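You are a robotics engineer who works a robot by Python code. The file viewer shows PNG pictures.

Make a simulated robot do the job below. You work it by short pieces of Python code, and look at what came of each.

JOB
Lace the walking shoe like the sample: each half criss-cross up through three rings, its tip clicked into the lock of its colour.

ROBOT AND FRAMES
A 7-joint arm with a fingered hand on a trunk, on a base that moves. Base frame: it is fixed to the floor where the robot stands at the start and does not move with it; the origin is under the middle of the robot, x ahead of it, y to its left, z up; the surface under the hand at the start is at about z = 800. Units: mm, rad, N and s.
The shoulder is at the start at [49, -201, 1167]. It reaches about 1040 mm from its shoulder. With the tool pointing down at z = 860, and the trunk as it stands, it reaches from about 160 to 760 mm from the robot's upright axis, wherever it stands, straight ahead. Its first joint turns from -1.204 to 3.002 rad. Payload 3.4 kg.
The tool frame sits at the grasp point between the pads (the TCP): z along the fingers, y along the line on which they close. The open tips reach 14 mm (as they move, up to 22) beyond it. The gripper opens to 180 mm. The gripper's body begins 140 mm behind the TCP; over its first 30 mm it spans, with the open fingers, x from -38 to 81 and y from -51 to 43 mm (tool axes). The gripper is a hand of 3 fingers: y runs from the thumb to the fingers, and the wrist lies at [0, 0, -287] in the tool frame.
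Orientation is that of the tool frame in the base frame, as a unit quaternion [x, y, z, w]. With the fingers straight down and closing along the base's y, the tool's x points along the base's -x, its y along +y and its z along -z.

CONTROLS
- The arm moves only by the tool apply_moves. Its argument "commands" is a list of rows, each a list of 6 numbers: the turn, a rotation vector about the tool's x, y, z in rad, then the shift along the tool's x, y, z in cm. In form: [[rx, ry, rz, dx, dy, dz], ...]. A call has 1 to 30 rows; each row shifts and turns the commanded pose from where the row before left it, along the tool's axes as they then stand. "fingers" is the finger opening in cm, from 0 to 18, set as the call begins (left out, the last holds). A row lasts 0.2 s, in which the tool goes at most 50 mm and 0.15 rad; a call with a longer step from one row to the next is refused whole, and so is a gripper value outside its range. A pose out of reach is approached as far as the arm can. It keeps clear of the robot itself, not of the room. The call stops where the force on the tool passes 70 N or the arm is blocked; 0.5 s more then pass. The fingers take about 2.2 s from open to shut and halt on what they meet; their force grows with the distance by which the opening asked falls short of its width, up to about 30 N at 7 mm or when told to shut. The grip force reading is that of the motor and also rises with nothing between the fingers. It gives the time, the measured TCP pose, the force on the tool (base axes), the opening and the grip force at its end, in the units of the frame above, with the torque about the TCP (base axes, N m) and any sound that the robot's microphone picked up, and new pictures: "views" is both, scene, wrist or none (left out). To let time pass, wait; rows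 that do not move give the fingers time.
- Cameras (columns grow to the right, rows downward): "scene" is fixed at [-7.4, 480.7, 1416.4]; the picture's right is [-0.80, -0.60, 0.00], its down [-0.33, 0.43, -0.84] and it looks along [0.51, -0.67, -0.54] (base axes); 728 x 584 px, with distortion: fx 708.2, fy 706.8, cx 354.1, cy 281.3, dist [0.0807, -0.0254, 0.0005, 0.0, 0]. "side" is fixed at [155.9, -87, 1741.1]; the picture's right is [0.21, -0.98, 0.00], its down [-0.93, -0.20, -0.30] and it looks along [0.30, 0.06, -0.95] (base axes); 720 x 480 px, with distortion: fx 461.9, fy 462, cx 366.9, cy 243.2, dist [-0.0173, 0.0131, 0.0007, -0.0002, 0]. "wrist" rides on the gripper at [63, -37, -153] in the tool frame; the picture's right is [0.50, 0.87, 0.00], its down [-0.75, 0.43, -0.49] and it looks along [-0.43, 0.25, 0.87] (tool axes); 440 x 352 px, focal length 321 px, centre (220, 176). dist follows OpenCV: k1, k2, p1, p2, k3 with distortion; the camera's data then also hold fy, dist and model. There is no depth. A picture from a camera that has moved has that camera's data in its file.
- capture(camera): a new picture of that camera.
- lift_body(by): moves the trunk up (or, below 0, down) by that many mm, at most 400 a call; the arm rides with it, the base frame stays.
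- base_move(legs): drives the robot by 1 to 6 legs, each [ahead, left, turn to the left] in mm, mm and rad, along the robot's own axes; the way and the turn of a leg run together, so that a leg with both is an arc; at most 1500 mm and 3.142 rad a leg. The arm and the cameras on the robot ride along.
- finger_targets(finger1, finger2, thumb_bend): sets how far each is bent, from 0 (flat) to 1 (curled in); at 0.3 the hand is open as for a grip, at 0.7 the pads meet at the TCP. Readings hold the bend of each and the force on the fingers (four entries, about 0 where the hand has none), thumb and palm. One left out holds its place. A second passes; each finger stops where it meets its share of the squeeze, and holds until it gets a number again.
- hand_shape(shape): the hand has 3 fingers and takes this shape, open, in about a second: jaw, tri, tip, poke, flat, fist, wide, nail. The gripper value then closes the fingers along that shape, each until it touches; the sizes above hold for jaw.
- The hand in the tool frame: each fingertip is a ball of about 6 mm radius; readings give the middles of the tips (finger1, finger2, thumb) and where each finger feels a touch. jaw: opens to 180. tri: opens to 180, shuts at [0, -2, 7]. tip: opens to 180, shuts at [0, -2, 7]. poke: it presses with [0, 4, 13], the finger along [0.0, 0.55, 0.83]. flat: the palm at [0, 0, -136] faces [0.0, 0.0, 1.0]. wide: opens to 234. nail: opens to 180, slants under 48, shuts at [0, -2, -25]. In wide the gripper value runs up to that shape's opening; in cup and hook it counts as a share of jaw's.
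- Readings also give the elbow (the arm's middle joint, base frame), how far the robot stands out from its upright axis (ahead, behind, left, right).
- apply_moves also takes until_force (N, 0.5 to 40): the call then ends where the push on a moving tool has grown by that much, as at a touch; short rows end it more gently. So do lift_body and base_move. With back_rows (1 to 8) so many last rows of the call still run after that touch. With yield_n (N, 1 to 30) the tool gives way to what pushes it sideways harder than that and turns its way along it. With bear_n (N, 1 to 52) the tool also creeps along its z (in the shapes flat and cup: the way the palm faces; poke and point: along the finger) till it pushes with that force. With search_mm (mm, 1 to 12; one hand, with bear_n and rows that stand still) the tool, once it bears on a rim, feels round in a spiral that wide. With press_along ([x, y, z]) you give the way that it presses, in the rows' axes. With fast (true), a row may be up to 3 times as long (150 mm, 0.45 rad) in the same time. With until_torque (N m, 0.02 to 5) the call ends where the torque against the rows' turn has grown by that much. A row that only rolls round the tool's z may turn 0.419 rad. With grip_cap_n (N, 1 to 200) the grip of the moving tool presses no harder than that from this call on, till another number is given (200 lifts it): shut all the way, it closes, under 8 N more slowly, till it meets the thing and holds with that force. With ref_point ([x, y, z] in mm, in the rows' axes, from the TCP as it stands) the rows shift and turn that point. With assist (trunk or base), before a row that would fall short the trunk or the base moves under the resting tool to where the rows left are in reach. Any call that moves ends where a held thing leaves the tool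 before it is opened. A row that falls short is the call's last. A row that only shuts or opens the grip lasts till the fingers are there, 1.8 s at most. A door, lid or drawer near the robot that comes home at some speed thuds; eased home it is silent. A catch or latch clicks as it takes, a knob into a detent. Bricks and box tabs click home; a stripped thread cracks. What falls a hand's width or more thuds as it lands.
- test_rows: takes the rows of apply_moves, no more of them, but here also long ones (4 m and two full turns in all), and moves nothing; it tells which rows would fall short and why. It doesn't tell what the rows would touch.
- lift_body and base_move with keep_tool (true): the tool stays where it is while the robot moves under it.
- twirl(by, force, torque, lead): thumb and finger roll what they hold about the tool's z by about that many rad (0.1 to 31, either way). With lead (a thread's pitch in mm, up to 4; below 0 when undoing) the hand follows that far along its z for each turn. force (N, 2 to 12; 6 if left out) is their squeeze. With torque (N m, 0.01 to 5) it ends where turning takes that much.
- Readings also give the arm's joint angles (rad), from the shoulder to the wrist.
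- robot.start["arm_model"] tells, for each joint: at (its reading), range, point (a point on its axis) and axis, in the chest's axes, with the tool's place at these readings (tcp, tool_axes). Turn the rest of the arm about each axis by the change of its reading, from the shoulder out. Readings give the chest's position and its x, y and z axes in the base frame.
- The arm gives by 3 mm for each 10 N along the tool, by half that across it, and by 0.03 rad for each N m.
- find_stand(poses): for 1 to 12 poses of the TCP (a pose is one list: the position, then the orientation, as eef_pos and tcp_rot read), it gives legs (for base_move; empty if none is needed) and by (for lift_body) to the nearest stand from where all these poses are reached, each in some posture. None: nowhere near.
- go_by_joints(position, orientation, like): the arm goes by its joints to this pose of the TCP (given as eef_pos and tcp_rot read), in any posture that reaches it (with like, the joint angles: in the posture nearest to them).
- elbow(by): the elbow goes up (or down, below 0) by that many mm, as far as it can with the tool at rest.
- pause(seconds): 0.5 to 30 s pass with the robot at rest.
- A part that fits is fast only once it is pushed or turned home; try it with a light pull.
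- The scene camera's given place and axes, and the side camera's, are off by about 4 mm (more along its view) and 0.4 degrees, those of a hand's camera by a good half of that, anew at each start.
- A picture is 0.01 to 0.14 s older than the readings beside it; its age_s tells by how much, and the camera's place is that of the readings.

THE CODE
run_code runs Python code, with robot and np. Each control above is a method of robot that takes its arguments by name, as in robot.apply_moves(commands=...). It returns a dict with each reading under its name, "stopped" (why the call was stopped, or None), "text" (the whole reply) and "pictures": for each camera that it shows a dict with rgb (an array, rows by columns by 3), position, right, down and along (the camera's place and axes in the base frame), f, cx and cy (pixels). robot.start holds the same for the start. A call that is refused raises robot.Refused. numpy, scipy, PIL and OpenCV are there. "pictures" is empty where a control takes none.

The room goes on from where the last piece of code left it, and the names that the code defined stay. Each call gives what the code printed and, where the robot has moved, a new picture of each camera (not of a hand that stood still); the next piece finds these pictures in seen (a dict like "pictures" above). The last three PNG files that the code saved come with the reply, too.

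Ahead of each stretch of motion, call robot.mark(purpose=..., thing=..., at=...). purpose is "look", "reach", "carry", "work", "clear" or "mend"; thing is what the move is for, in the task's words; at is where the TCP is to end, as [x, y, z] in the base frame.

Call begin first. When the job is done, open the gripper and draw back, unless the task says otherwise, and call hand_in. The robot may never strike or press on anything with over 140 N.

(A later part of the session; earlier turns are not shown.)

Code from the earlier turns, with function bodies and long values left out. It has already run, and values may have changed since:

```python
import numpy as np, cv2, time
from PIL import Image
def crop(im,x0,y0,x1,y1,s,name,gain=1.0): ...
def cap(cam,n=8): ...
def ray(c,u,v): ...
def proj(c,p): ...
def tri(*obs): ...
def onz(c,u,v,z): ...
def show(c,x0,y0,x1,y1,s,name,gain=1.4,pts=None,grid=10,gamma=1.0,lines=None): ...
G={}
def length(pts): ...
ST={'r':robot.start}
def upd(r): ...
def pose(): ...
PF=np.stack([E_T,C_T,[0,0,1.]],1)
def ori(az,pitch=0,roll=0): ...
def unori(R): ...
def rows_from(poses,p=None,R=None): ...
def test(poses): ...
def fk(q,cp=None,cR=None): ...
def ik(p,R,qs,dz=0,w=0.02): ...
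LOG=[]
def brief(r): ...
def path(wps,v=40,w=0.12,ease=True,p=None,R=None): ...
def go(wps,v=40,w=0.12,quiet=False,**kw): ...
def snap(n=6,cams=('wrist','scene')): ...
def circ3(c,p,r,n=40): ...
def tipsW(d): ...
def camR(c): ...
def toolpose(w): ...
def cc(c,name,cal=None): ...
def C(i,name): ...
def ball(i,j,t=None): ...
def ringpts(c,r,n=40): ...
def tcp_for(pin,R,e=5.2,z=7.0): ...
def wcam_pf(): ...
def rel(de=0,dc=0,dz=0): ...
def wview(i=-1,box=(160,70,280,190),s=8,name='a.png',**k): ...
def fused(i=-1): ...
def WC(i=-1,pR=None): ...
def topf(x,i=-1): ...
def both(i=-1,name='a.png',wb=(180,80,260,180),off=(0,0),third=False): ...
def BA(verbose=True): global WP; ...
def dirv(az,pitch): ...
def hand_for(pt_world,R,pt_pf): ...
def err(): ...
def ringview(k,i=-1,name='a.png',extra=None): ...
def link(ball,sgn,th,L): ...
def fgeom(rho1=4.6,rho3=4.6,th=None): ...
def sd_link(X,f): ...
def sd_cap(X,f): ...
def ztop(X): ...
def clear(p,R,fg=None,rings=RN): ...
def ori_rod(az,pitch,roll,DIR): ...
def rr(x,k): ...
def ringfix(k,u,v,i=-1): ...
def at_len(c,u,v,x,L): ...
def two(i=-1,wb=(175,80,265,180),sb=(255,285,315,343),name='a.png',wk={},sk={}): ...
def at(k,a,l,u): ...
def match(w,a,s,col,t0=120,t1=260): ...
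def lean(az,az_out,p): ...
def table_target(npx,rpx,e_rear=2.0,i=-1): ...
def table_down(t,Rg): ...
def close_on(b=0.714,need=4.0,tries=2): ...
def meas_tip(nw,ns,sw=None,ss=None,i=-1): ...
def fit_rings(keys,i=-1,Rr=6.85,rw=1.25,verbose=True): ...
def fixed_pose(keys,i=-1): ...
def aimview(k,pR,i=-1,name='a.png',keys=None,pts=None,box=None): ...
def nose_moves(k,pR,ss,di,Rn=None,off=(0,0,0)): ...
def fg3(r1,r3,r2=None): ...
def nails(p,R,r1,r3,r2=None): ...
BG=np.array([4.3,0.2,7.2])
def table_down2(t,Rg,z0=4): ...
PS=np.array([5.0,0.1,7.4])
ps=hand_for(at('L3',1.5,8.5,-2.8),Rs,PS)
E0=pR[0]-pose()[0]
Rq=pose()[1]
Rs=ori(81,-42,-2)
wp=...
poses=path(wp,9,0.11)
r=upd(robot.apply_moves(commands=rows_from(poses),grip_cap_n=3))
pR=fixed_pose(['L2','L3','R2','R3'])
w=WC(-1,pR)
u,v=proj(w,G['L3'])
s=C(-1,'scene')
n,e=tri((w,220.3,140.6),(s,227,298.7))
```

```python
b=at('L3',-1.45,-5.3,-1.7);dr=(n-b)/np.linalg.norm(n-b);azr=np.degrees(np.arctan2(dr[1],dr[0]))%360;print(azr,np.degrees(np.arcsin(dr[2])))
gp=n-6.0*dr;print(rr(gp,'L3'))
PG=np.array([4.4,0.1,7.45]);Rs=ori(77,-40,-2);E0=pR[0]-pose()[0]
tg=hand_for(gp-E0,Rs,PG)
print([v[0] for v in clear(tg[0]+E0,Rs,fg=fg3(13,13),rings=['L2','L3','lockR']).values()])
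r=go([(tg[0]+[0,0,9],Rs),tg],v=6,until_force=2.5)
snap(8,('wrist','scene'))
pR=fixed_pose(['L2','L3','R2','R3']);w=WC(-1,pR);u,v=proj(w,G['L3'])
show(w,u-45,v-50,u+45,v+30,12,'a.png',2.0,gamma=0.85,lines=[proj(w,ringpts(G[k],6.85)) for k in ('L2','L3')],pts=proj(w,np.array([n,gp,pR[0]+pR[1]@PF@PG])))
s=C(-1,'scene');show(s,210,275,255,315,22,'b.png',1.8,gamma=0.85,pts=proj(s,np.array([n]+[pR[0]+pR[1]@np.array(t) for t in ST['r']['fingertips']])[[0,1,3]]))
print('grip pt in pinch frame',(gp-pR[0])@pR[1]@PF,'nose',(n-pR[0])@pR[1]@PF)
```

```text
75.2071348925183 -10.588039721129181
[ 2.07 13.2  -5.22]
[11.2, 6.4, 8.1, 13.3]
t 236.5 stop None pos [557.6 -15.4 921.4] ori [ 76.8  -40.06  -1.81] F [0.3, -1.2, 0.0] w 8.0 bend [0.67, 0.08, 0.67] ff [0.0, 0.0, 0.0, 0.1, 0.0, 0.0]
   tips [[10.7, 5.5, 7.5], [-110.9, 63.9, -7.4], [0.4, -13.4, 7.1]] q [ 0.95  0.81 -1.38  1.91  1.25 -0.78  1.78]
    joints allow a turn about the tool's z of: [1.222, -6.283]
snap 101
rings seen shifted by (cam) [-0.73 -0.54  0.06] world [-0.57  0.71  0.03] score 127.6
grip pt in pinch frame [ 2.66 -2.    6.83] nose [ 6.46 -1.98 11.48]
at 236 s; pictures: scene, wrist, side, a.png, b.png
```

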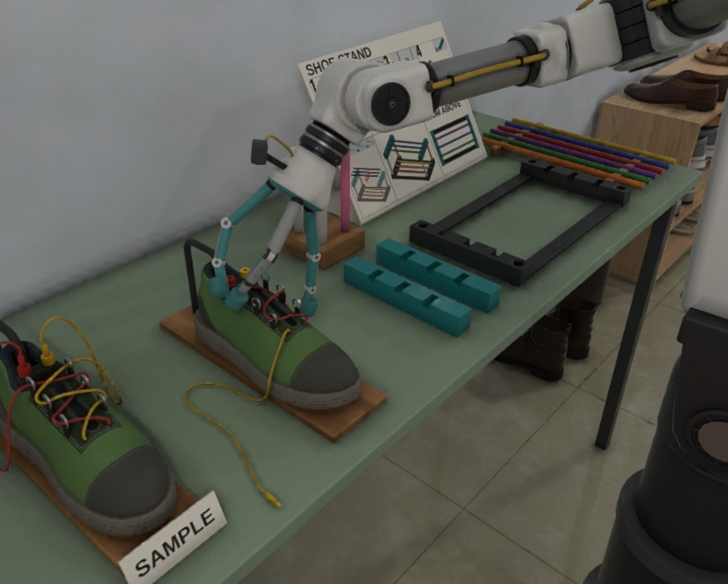

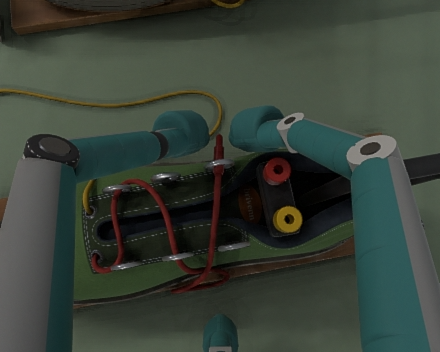

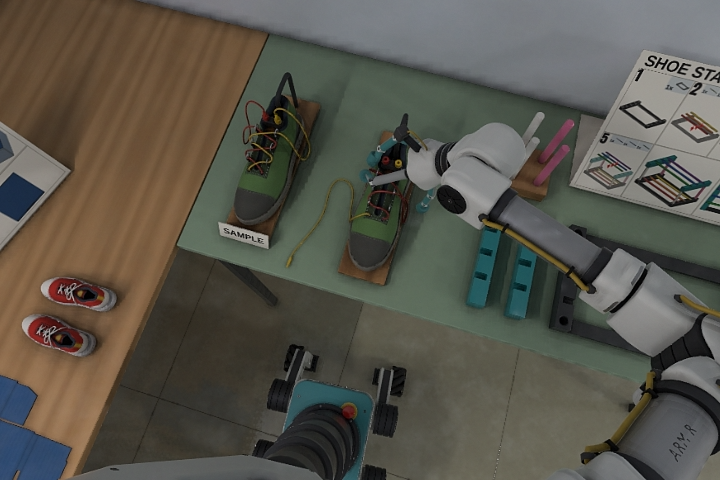

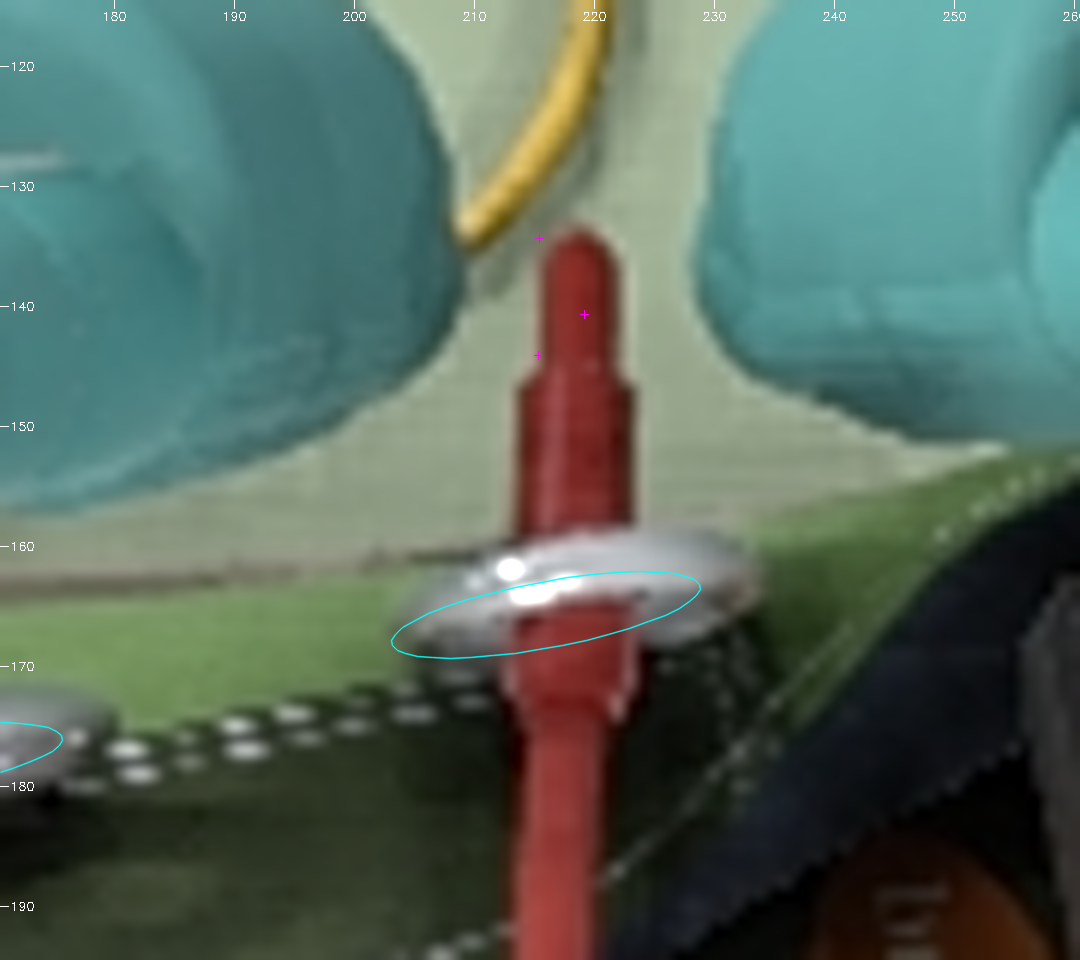

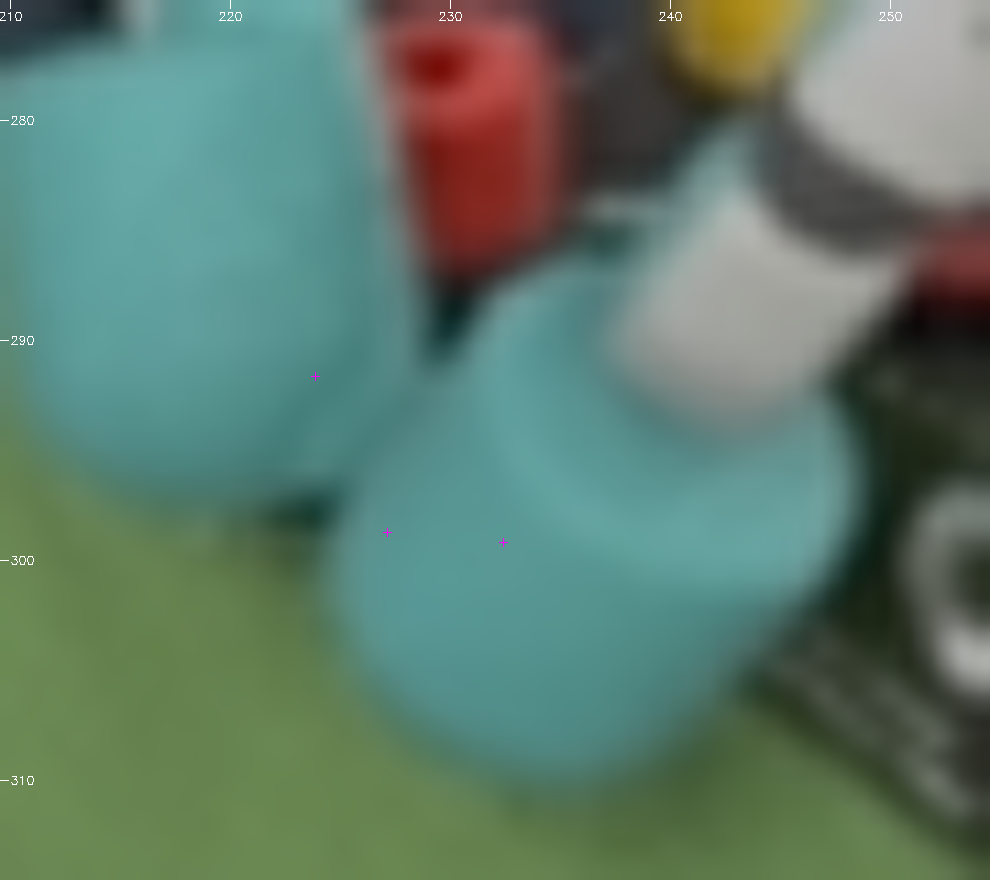

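```python
import inspect
snap(12)
p,R=fused()
w=WC(-1)
print(proj(w,G['L3']), proj(w,p+R@PF@PG))
show(w,150,100,290,210,7,'a.png',2.0,lines=[proj(w,ringpts(G[j],6.85)) for j in ['L3','R3','L2']],pts=proj(w,np.array([p+R@PF@PG,G['lockR'],G['lockY']])),gamma=0.85);
show(w,0,0,440,352,2.4,'b.png',1.8,grid=50);
print(G.keys())
```

```text
snap 102
[217.42 166.88] [219.18 140.7 ]
dict_keys(['lockR', 'lockY', 'L3', 'L2', 'L1', 'R3', 'R2', 'R1', 'rootY', 'rootR', 'Ytip', 'Yback', 'Ystep', 'Rtip', 'Rback'])
at 236 s; pictures: a.png, b.png
```

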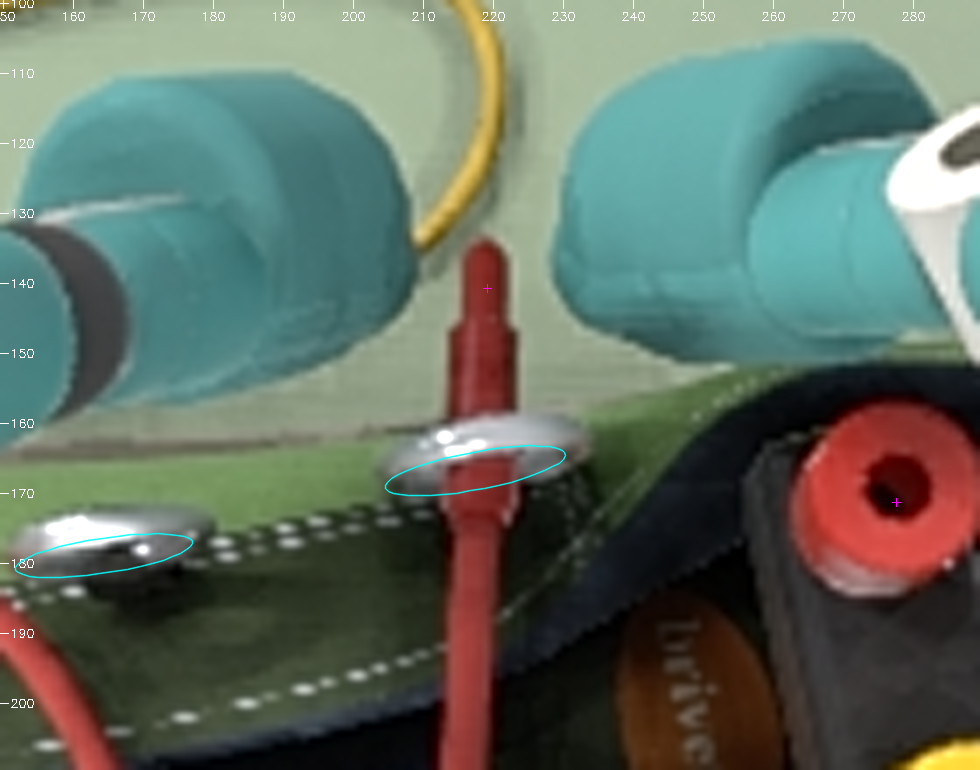

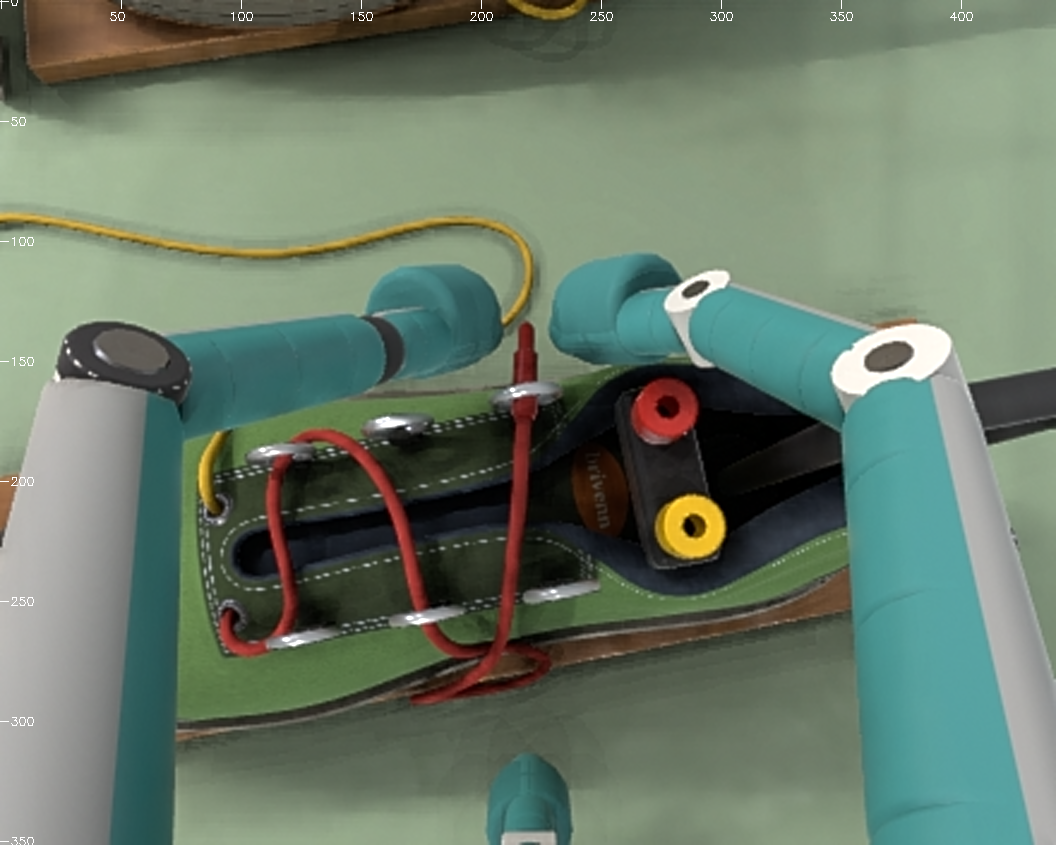

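```python
pR=ringfix('L3',218.8,164.4);print(pR[0]-pose()[0])
w=WC(-1,pR)
print('n,b px',proj(w,n),proj(w,b),'rel',rr(n,'L3'),rr(b,'L3'))
pg=pR[0]+pR[1]@PF@PG
print('PG rel',rr(pg,'L3'),'along rod s',(n-pg)@dr,'perp',rr(G['L3']+(pg-n)-dr*((pg-n)@dr),'L3'))
s=C(-1,'scene')
u,v=proj(s,G['L3'])
show(s,u-45,v-35,u+35,v+45,10,'a.png',1.7,pts=proj(s,np.array([n,b,pg])),lines=[proj(s,ringpts(G['L3'],6.85))],gamma=.9);
sd=cc(cap('side',10),'side')
u,v=proj(sd,G['L3']);print(u,v)
show(sd,u-40,v-35,u+40,v+45,10,'b.png',1.7,pts=proj(sd,np.array([n,b,pg])),gamma=.9);
print(clear(pR[0],pR[1],fg=fg3(12,12,100),rings=['L2','L3','R3','lockR']))
brief(ST['r'])
```

```text
[-0.94 -0.43 -0.43]
n,b px [218.05 133.01] [217.84 175.26] rel [ 3.18 19.   -6.32] [-1.45 -5.3  -1.7 ]
PG rel [ 2.88 14.08 -4.79] along rod s 5.085276139855609 perp [ 0.64 -0.01  0.6 ]
376.9359008592617 171.95508569833322
{'L2': (12.3, 9.3), 'L3': (6.9, 6.6), 'R3': (44.9, 43.9), 'lockR': (8.6, 3.9), 'top': (-1.2, -1.2)}
t 236.5 stop None pos [557.6 -15.4 921.4] ori [ 76.8  -40.06  -1.81] F [0.3, -1.2, 0.0] w 8.0 bend [0.67, 0.08, 0.67] ff [0.0, 0.0, 0.0, 0.1, 0.0, 0.0]
   tips [[10.7, 5.5, 7.5], [-110.9, 63.9, -7.4], [0.4, -13.4, 7.1]] q [ 0.95  0.81 -1.38  1.91  1.25 -0.78  1.78]
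    joints allow a turn about the tool's z of: [1.222, -6.283]
at 236 s; pictures: a.png, b.png
```

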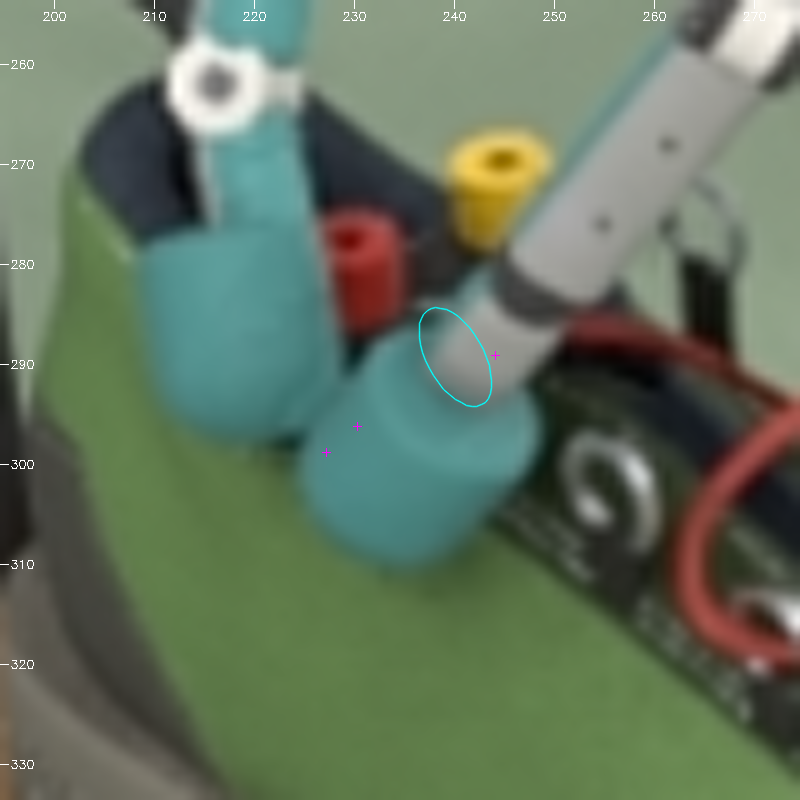

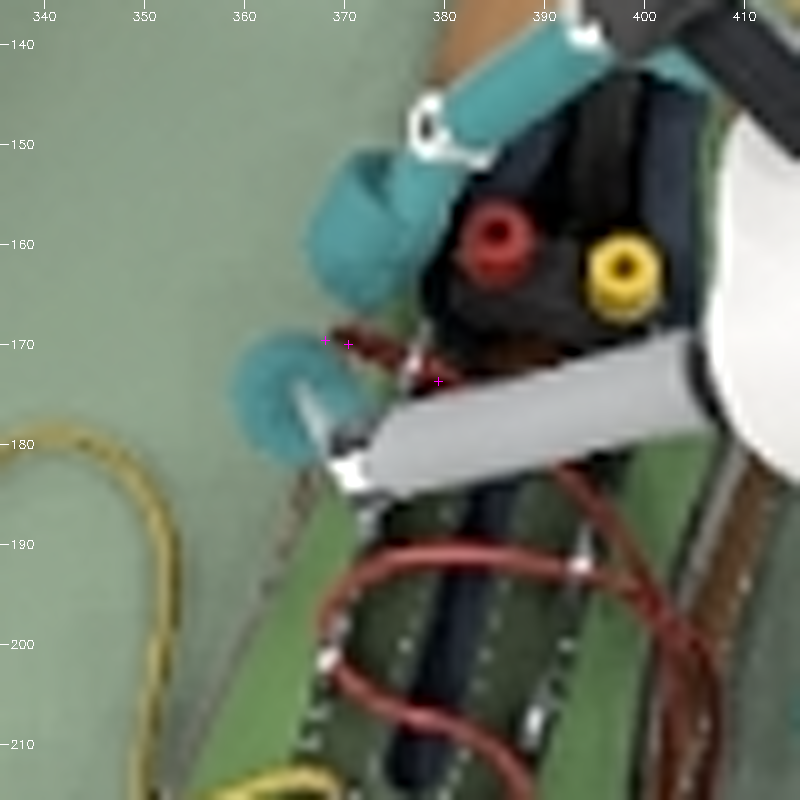

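```python
robot.mark(purpose='reach',thing='red tip outside third left ring',at=[float(x) for x in pose()[0]])
r=upd(robot.finger_targets(finger1=0.701,thumb_bend=0.701));brief(r)
snap(8)
pR=ringfix('L3',218.8,164.4)
w=WC(-1,pR)
show(w,170,105,270,195,8,'a.png',2.0,lines=[proj(w,ringpts(G[j],6.85)) for j in ['L3']],pts=proj(w,np.array([pR[0]+pR[1]@PF@PG,n,b])),gamma=0.85);
```

```text
t 237.8 stop None pos [557.5 -15.6 921.1] ori [ 76.7  -39.96  -1.67] F [0.3, -0.4, -0.6] w 0.1 bend [0.69, 0.08, 0.69] ff [0.5, 0.1, 0.0, 0.0, 0.5, 0.0]
   tips [[5.7, 3.4, 8.4], [-110.9, 63.9, -7.4], [0.6, -10.5, 8.7]] q [ 0.95  0.81 -1.38  1.91  1.25 -0.78  1.78]
    mean force: [0.05, 0.1, 0.0] | touch: [[2.8, -0.9, 8.0], -, [1.9, -3.5, 8.7]]
snap 103
at 238 s; pictures: scene, wrist, side, a.png
```

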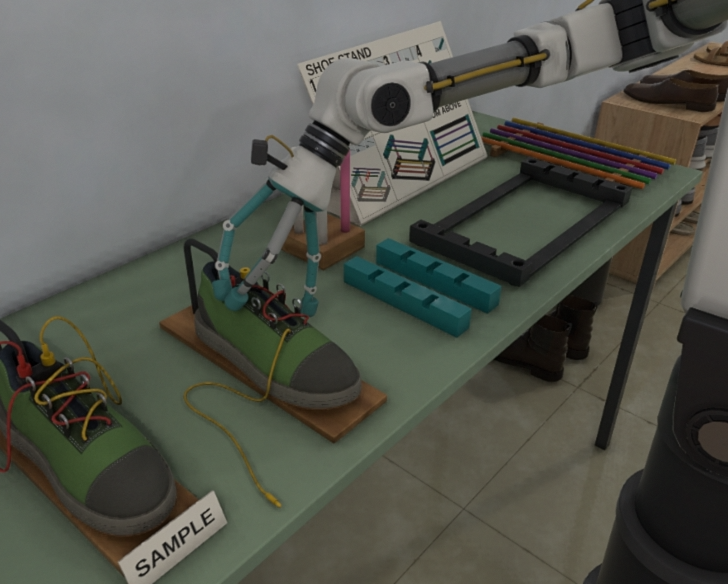

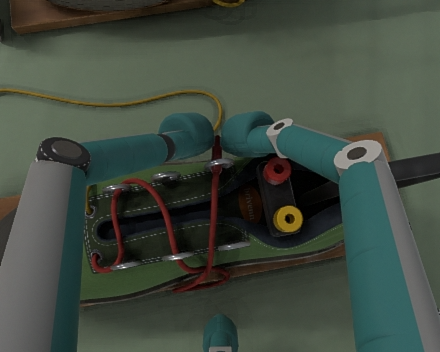

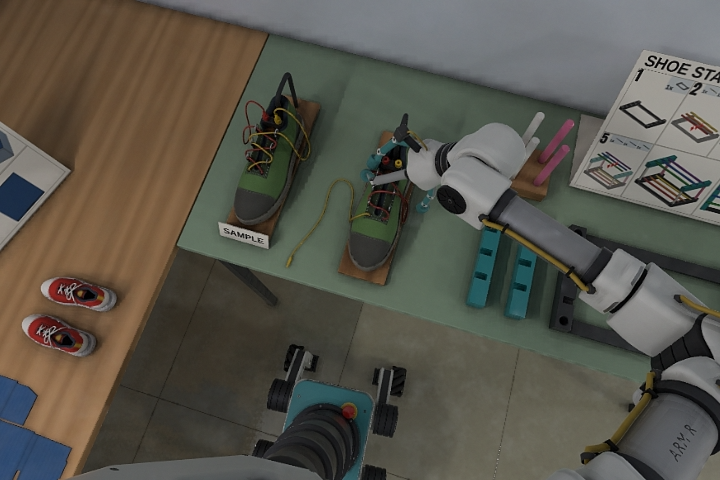

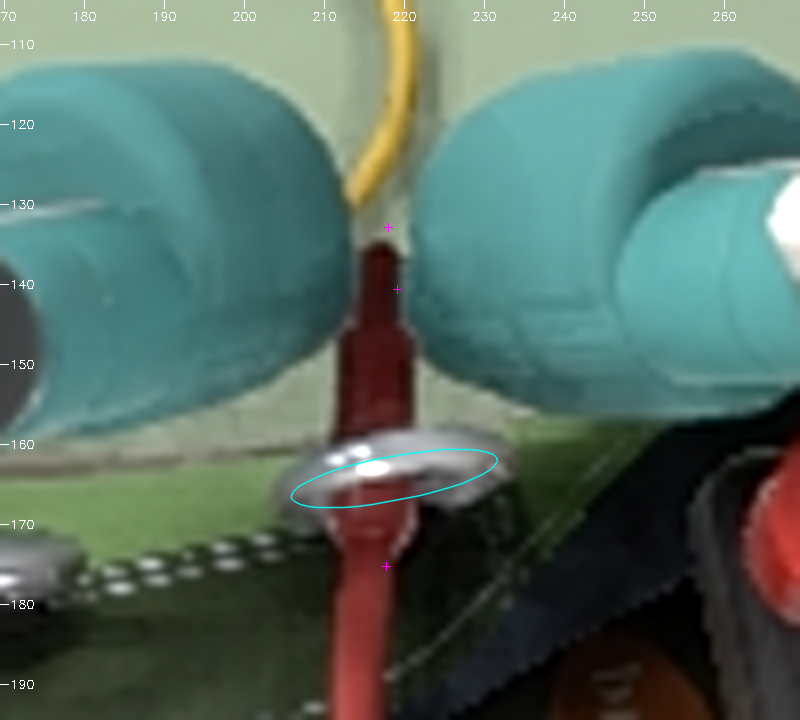

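```python
r=upd(robot.finger_targets(finger1=0.702,thumb_bend=0.702));brief(r)
snap(8)
pR=ringfix('L3',218.6,164.4)
w=WC(-1,pR)
show(w,170,105,270,195,8,'a.png',2.0,lines=[proj(w,ringpts(G[j],6.85)) for j in ['L3']],pts=proj(w,np.array([pR[0]+pR[1]@PF@PG,n,b])),gamma=0.85);
```

```text
t 238.8 stop None pos [557.5 -15.6 921.1] ori [ 76.8  -40.06  -1.81] F [0.4, -0.2, -0.3] w 0.0 bend [0.7, 0.08, 0.7] ff [1.8, 0.1, 0.0, 0.0, 1.9, 0.1]
   tips [[6.1, 3.8, 6.5], [-110.9, 63.9, -7.4], [-0.2, -8.1, 8.0]] q [ 0.95  0.81 -1.38  1.91  1.25 -0.78  1.78]
    mean force: [-0.14, -0.06, -0.08] | touch: [[3.3, -0.8, 7.5], -, [1.5, -2.7, 7.7]]
snap 104
at 239 s; pictures: scene, wrist, side, a.png
```

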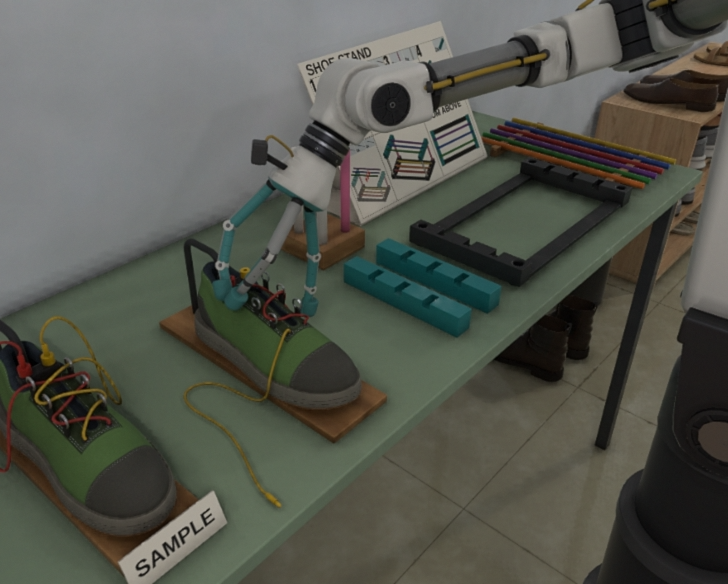

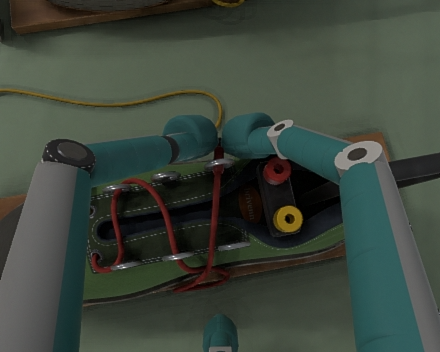

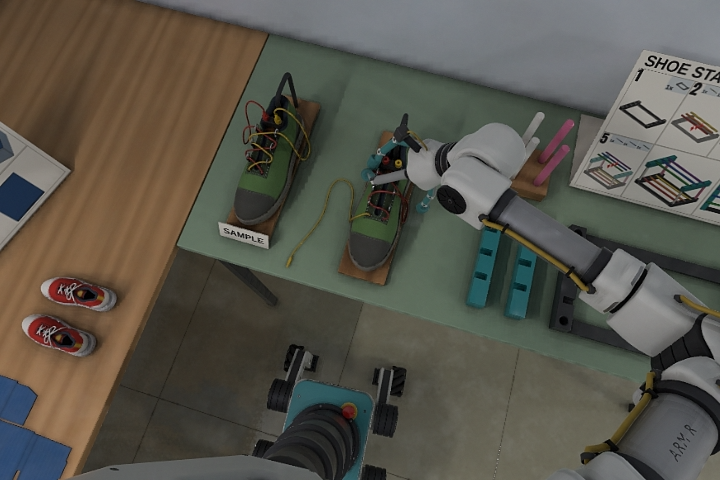

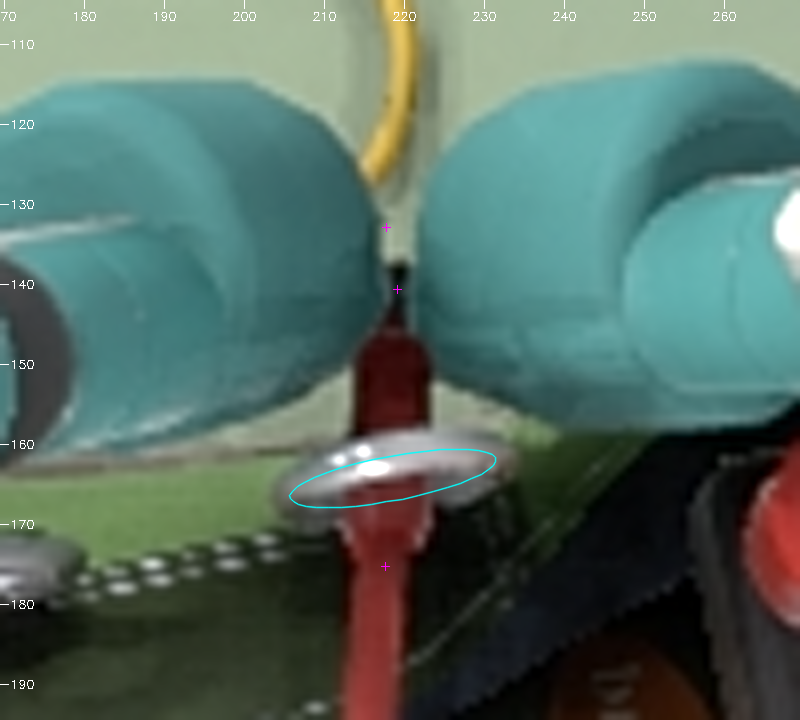

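```python
ims=[show(C(i,'wrist'),200,125,240,185,12,None,3.0,gamma=0.7,grid=5) for i in (102,103,104)]
Image.fromarray(np.hstack(ims)).save('a.png')
sd=cc(cap('side',16),'side')
u,v=proj(sd,G['L3'])
show(sd,u-25,v-20,u+25,v+20,16,'b.png',1.9,gamma=.8);
```

```text
at 239 s; pictures: a.png, b.png
```

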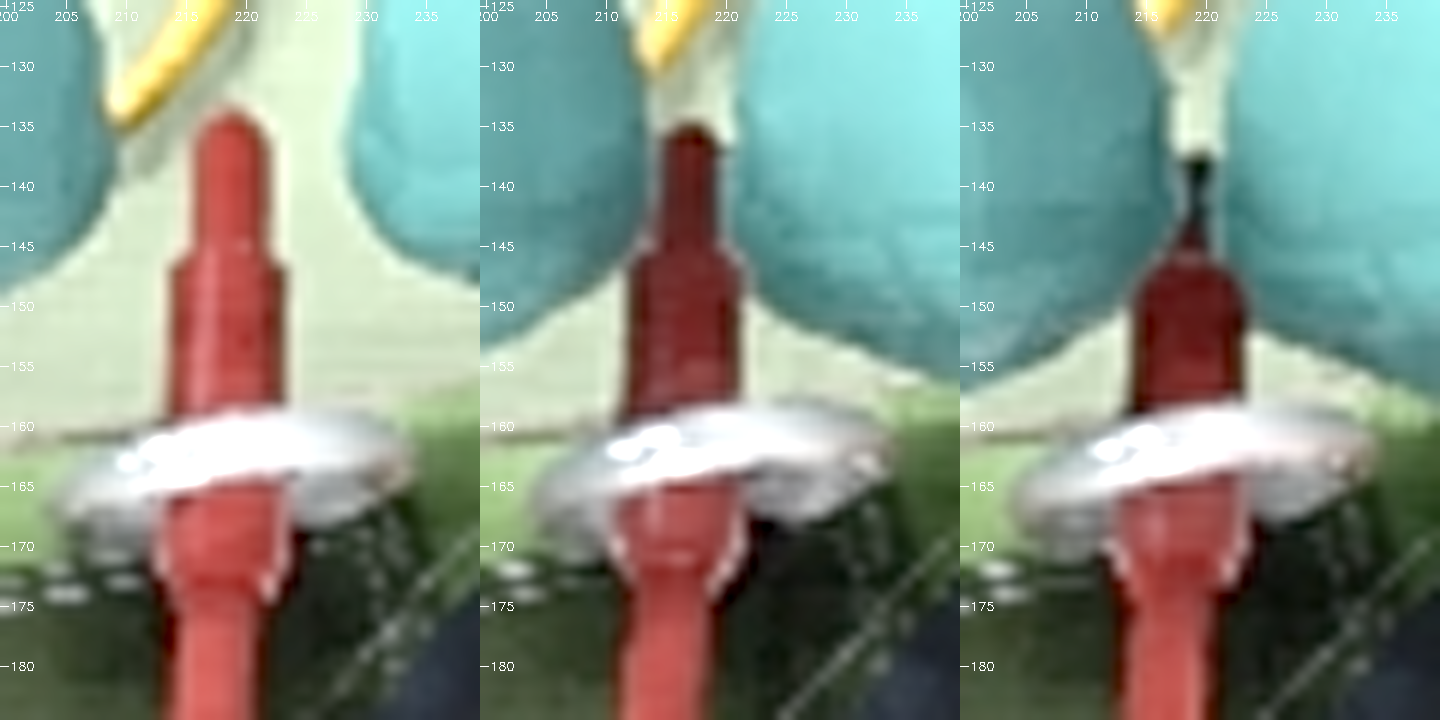

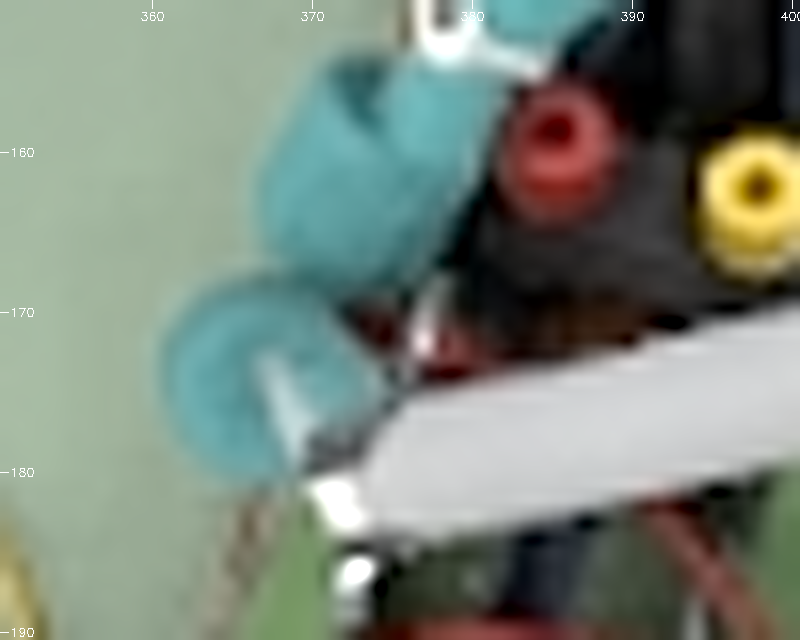

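```python
for i in range(70,105):
    r=LOG[i]['r'];print(i,r['clock'],r['finger forces'],r['bend'],r['grip_width'],np.round(unori(LOG[i]['pose'][1]),0),np.round(np.array(r['fingertips'])[[0,2]]@PF,1).tolist(),r.get('touch'))
```

```text
70 156.5 [0.0, 0.0, 0.0, 0.1, 0.0, 0.0] [0.66, 0.3, 0.66] 11.5 [292.  10.  13.] [[6.8, 13.2, 6.5], [7.7, -12.9, 6.4]] None
71 160.7 [0.4, 0.0, 0.0, 0.1, 1.1, 0.0] [0.69, 0.18, 0.69] 2.2 [282.  -4.  15.] [[3.8, 8.3, 6.4], [5.9, -9.6, 7.2]] [None, None, [-4.1, -12.8, 15.3]]
72 164.7 [0.0, 0.0, 0.0, 0.0, 0.0, 0.1] [0.67, 0.18, 0.67] 7.4 [282.   4.  17.] [[7.2, 10.7, 7.2], [6.3, -11.7, 7.4]] None
73 167.3 [0.1, 0.0, 0.1, 0.0, 0.0, 0.0] [0.67, 0.18, 0.67] 7.6 [284.   3.  17.] [[5.5, 10.9, 7.0], [6.3, -11.7, 7.4]] None
74 168.1 [0.2, 0.1, 0.1, 0.0, 0.2, 0.1] [0.69, 0.18, 0.68] 0.8 [284.   3.  17.] [[4.6, 8.0, 7.0], [4.3, -8.1, 6.9]] None
75 169.1 [0.4, 0.0, 0.1, 0.0, 0.4, 0.0] [0.69, 0.18, 0.68] 0.7 [284.   3.  17.] [[4.6, 8.0, 7.0], [4.3, -8.1, 6.9]] None
76 170.3 [1.6, 0.1, 0.0, 0.0, 1.6, 0.1] [0.69, 0.18, 0.7] 0.0 [284.   3.  17.] [[3.7, 7.1, 8.2], [3.7, -6.8, 7.0]] [[4.3, -0.3, 8.0], None, [2.4, -3.0, 7.3]]
77 173.9 [1.5, 0.0, 0.0, 0.1, 1.6, 0.1] [0.69, 0.18, 0.7] 0.0 [232.   0.  -0.] [[3.7, 7.1, 8.2], [3.7, -6.8, 7.0]] [[4.1, -0.3, 8.1], None, [1.1, -3.2, 8.4]]
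78 175.6 [0.0, 0.1, 0.0, 0.0, 0.1, 0.0] [0.66, 0.18, 0.68] 8.0 [232.   0.  -0.] [[7.3, 12.7, 7.6], [6.5, -10.5, 7.0]] None
79 177.7 [0.1, 0.0, 0.0, 0.0, 0.0, 0.0] [0.66, 0.19, 0.65] 12.0 [236.  -0.   0.] [[7.1, 13.5, 6.6], [8.2, -13.8, 7.1]] None
80 180.7 [2.9, 0.0, 0.0, 0.0, 0.1, 0.0] [0.66, 0.23, 0.66] 11.6 [236.   0.   0.] [[7.6, 13.7, 7.8], [7.2, -12.7, 7.1]] [[12.6, 7.0, 14.5], None, None]
81 182.9 [4.8, 0.1, 0.1, 0.0, 6.2, 0.0] [0.71, 0.23, 0.69] 0.1 [236.   0.   0.] [[1.8, 3.2, 6.1], [4.1, -7.9, 9.0]] [[4.2, -1.9, 12.1], None, [1.9, -7.5, 11.1]]
82 184.4 [5.0, 0.0, 0.1, 0.0, 4.1, 0.0] [0.71, 0.23, 0.7] 0.1 [236.   0.   0.] [[1.8, 3.2, 6.1], [3.9, -6.8, 9.1]] [[4.1, -1.3, 12.3], None, [1.7, -5.6, 10.2]]
83 187.0 [4.4, 0.0, 0.1, 0.1, 4.1, 0.0] [0.71, 0.23, 0.7] 0.1 [250. -10.   0.] [[1.8, 3.2, 6.1], [3.9, -6.8, 9.1]] [[4.1, -0.9, 13.7], None, [2.5, -5.3, 10.0]]
84 191.8 [3.2, 0.0, 0.1, 0.0, 3.1, 0.0] [0.71, 0.23, 0.7] 0.1 [196.   0.  -0.] [[1.0, 2.7, 5.1], [3.9, -6.8, 9.1]] [[2.8, -2.4, 12.4], None, [0.0, -4.9, 11.4]]
85 193.5 [0.0, 0.1, 0.1, 0.0, 0.1, 0.0] [0.71, 0.23, 0.7] 0.1 [181.  -0.   0.] [[1.1, 3.9, 5.6], [3.9, -5.8, 6.7]] None
86 200.9 [0.0, 0.0, 0.0, 0.2, 2.1, 0.0] [0.66, 0.23, 0.66] 11.8 [160.  -0.   0.] [[6.9, 13.3, 7.3], [7.8, -14.5, 8.9]] [None, None, [0.4, -17.6, 13.9]]
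87 203.2 [0.1, 0.0, 0.0, 0.0, 0.0, 0.0] [0.66, 0.23, 0.65] 11.8 [160.  -0.   2.] [[6.9, 13.3, 7.3], [8.1, -14.3, 7.1]] None
88 207.5 [0.1, 0.0, 0.0, 0.0, 0.1, 0.1] [0.66, 0.23, 0.65] 11.8 [56.  0. -0.] [[6.9, 13.3, 7.3], [8.1, -14.3, 7.1]] None
89 210.5 [0.0, 0.0, 0.1, 0.0, 0.0, 0.0] [0.65, 0.23, 0.66] 12.3 [60.  0.  0.] [[8.5, 13.8, 7.2], [7.1, -13.0, 8.1]] None
90 211.8 [5.2, 0.1, 0.0, 0.0, 4.7, 0.0] [0.7, 0.23, 0.71] 0.0 [60.  0.  0.] [[2.4, 5.6, 6.8], [2.0, -3.0, 5.8]] [[3.7, -0.2, 11.4], None, [3.0, -1.5, 10.8]]
91 214.5 [6.0, 0.0, 0.0, 0.0, 5.9, 0.0] [0.7, 0.23, 0.71] 0.0 [76. 18. -6.] [[2.4, 5.6, 6.8], [2.0, -3.0, 5.8]] [[4.8, -1.1, 12.2], None, [2.8, -3.8, 11.8]]
92 217.0 [6.1, 0.0, 0.0, 0.0, 6.1, 0.0] [0.7, 0.23, 0.71] 0.0 [71. 11. -6.] [[2.3, 4.2, 6.7], [2.0, -3.0, 5.8]] [[5.2, -0.7, 12.3], None, [3.3, -3.9, 12.2]]
93 218.9 [6.2, 0.1, 0.0, 0.0, 6.3, 0.0] [0.7, 0.23, 0.71] 0.0 [71. 11. -6.] [[2.3, 4.2, 6.7], [2.0, -3.0, 5.8]] [[5.0, -1.0, 12.2], None, [3.5, -4.1, 11.4]]
94 220.2 [0.0, 0.0, 0.0, 0.0, 0.1, 0.0] [0.69, 0.23, 0.73] 0.0 [71. 11. -6.] [[3.0, 7.8, 7.6], [2.0, -2.8, 5.5]] None
95 220.2 [0.0, 0.0, 0.0, 0.0, 0.1, 0.0] [0.69, 0.23, 0.73] 0.0 [71. 11. -6.] [[3.0, 7.8, 7.6], [2.0, -2.8, 5.5]] None
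96 223.6 [0.0, 0.0, 0.0, 0.0, 0.0, 0.0] [0.69, 0.23, 0.69] 0.2 [78. -1. -6.] [[3.6, 7.4, 7.6], [3.8, -7.6, 6.8]] None
97 225.5 [0.1, 0.0, 0.0, 0.0, 1.6, 0.1] [0.69, 0.23, 0.7] 0.2 [78. -5. -6.] [[3.6, 7.4, 7.6], [4.4, -6.9, 8.3]] [None, None, [4.9, -11.6, 7.5]]
98 229.2 [1.2, 0.0, 0.1, 0.0, 0.8, 0.1] [0.7, 0.23, 0.69] 0.2 [85. -5. -6.] [[2.6, 3.8, 7.8], [4.3, -6.0, 7.6]] [[9.7, 0.1, 6.3], None, [5.7, -9.0, 4.9]]
99 232.0 [0.0, 0.1, 0.0, 0.0, 0.0, 0.1] [0.69, 0.23, 0.69] 0.2 [85. -5. -6.] [[4.8, 7.5, 7.1], [3.6, -6.5, 6.8]] None
100 235.1 [0.0, 0.0, 0.1, 0.1, 0.1, 0.0] [0.67, 0.08, 0.67] 8.0 [ 81. -42.  -2.] [[6.5, 10.1, 7.5], [7.0, -11.4, 7.1]] None
101 236.5 [0.0, 0.0, 0.0, 0.1, 0.0, 0.0] [0.67, 0.08, 0.67] 8.0 [ 77. -40.  -2.] [[6.5, 10.1, 7.5], [7.0, -11.4, 7.1]] None
102 236.5 [0.0, 0.0, 0.0, 0.1, 0.0, 0.0] [0.67, 0.08, 0.67] 8.0 [ 77. -40.  -2.] [[6.5, 10.1, 7.5], [7.0, -11.4, 7.1]] None
103 237.8 [0.5, 0.1, 0.0, 0.0, 0.5, 0.0] [0.69, 0.08, 0.69] 0.1 [ 77. -40.  -2.] [[3.2, 5.8, 8.4], [5.8, -8.8, 8.7]] [[2.8, -0.9, 8.0], None, [1.9, -3.5, 8.7]]
104 238.8 [1.8, 0.1, 0.0, 0.0, 1.9, 0.1] [0.7, 0.08, 0.7] 0.0 [ 77. -40.  -2.] [[3.4, 6.3, 6.5], [3.9, -7.1, 8.0]] [[3.3, -0.8, 7.5], None, [1.5, -2.7, 7.7]]
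at 239 s; pictures: none, as the robot has not moved
```

```python
ims=[show(C(i,'wrist'),200,120,240,195,9,None,3.0,gamma=0.7,grid=5) for i in (73,75,76,77,104)]
Image.fromarray(np.hstack(ims)).save('a.png')
s=C(-1,'scene');u,v=proj(s,G['L3'])
ims=[show(C(i,'scene'),u-35,v-25,u+25,v+35,12,None,1.8,gamma=.9) for i in (102,104)]
Image.fromarray(np.hstack(ims)).save('b.png')
```

```text
at 239 s; pictures: a.png, b.png
```

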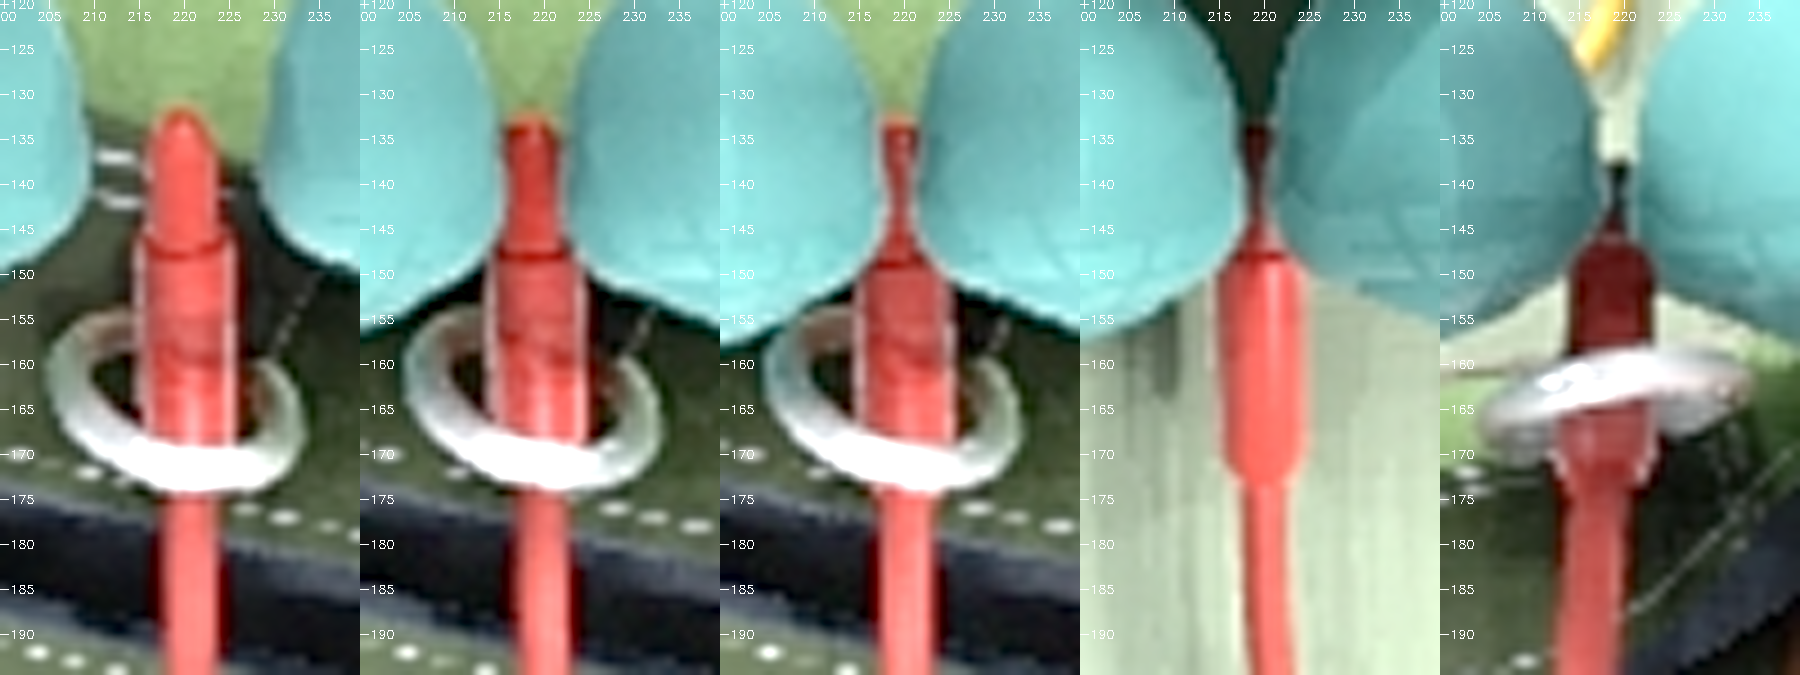

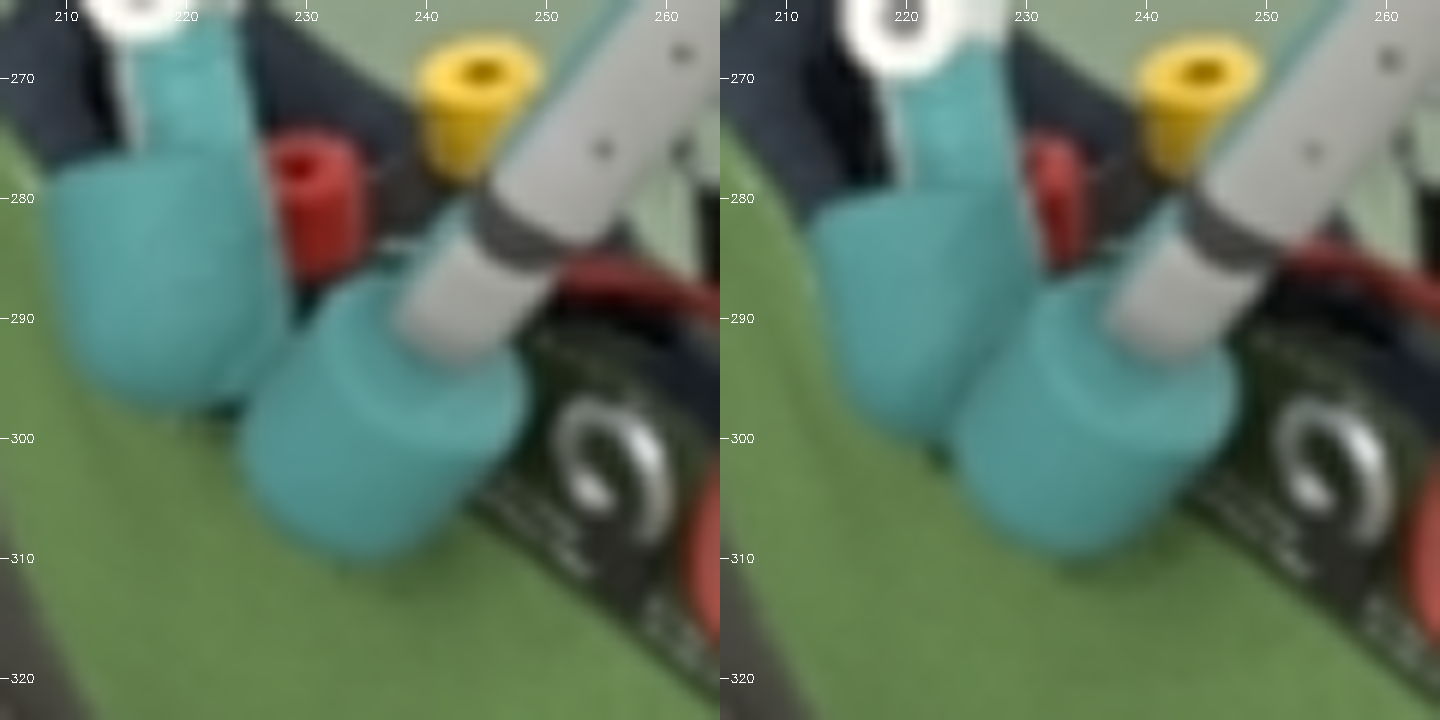

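```python
p,R=pose();t=p+dirv(77,0)*2.3+[0,0,0.3]
robot.mark(purpose='work',thing='red tip through third left ring',at=[float(x) for x in t])
r=upd(robot.apply_moves(commands=rows_from([(p+(t-p)*f,R) for f in (0.4,0.8,1.0)])));brief(r)
snap(10)
ims=[show(C(i,'wrist'),195,120,245,190,11,None,2.6,gamma=0.7,grid=5) for i in (104,105)]
Image.fromarray(np.hstack(ims)).save('a.png')
```

```text
t 239.6 stop None pos [557.1 -13.9 919.3] ori [ 76.7  -39.96  -1.67] F [0.1, -1.2, -0.2] w 0.0 bend [0.7, 0.08, 0.7] ff [1.8, 0.1, 0.0, 0.0, 1.9, 0.0]
   tips [[6.1, 3.8, 6.5], [-110.9, 63.9, -7.4], [-0.2, -8.1, 8.0]] q [ 0.95  0.8  -1.38  1.91  1.25 -0.78  1.78]
    touch: [[2.3, 0.0, 7.3], -, [0.5, -2.9, 7.6]] | joints allow a turn about the tool's z of: [1.222, -6.283]
snap 105
at 240 s; pictures: scene, wrist, side, a.png
```

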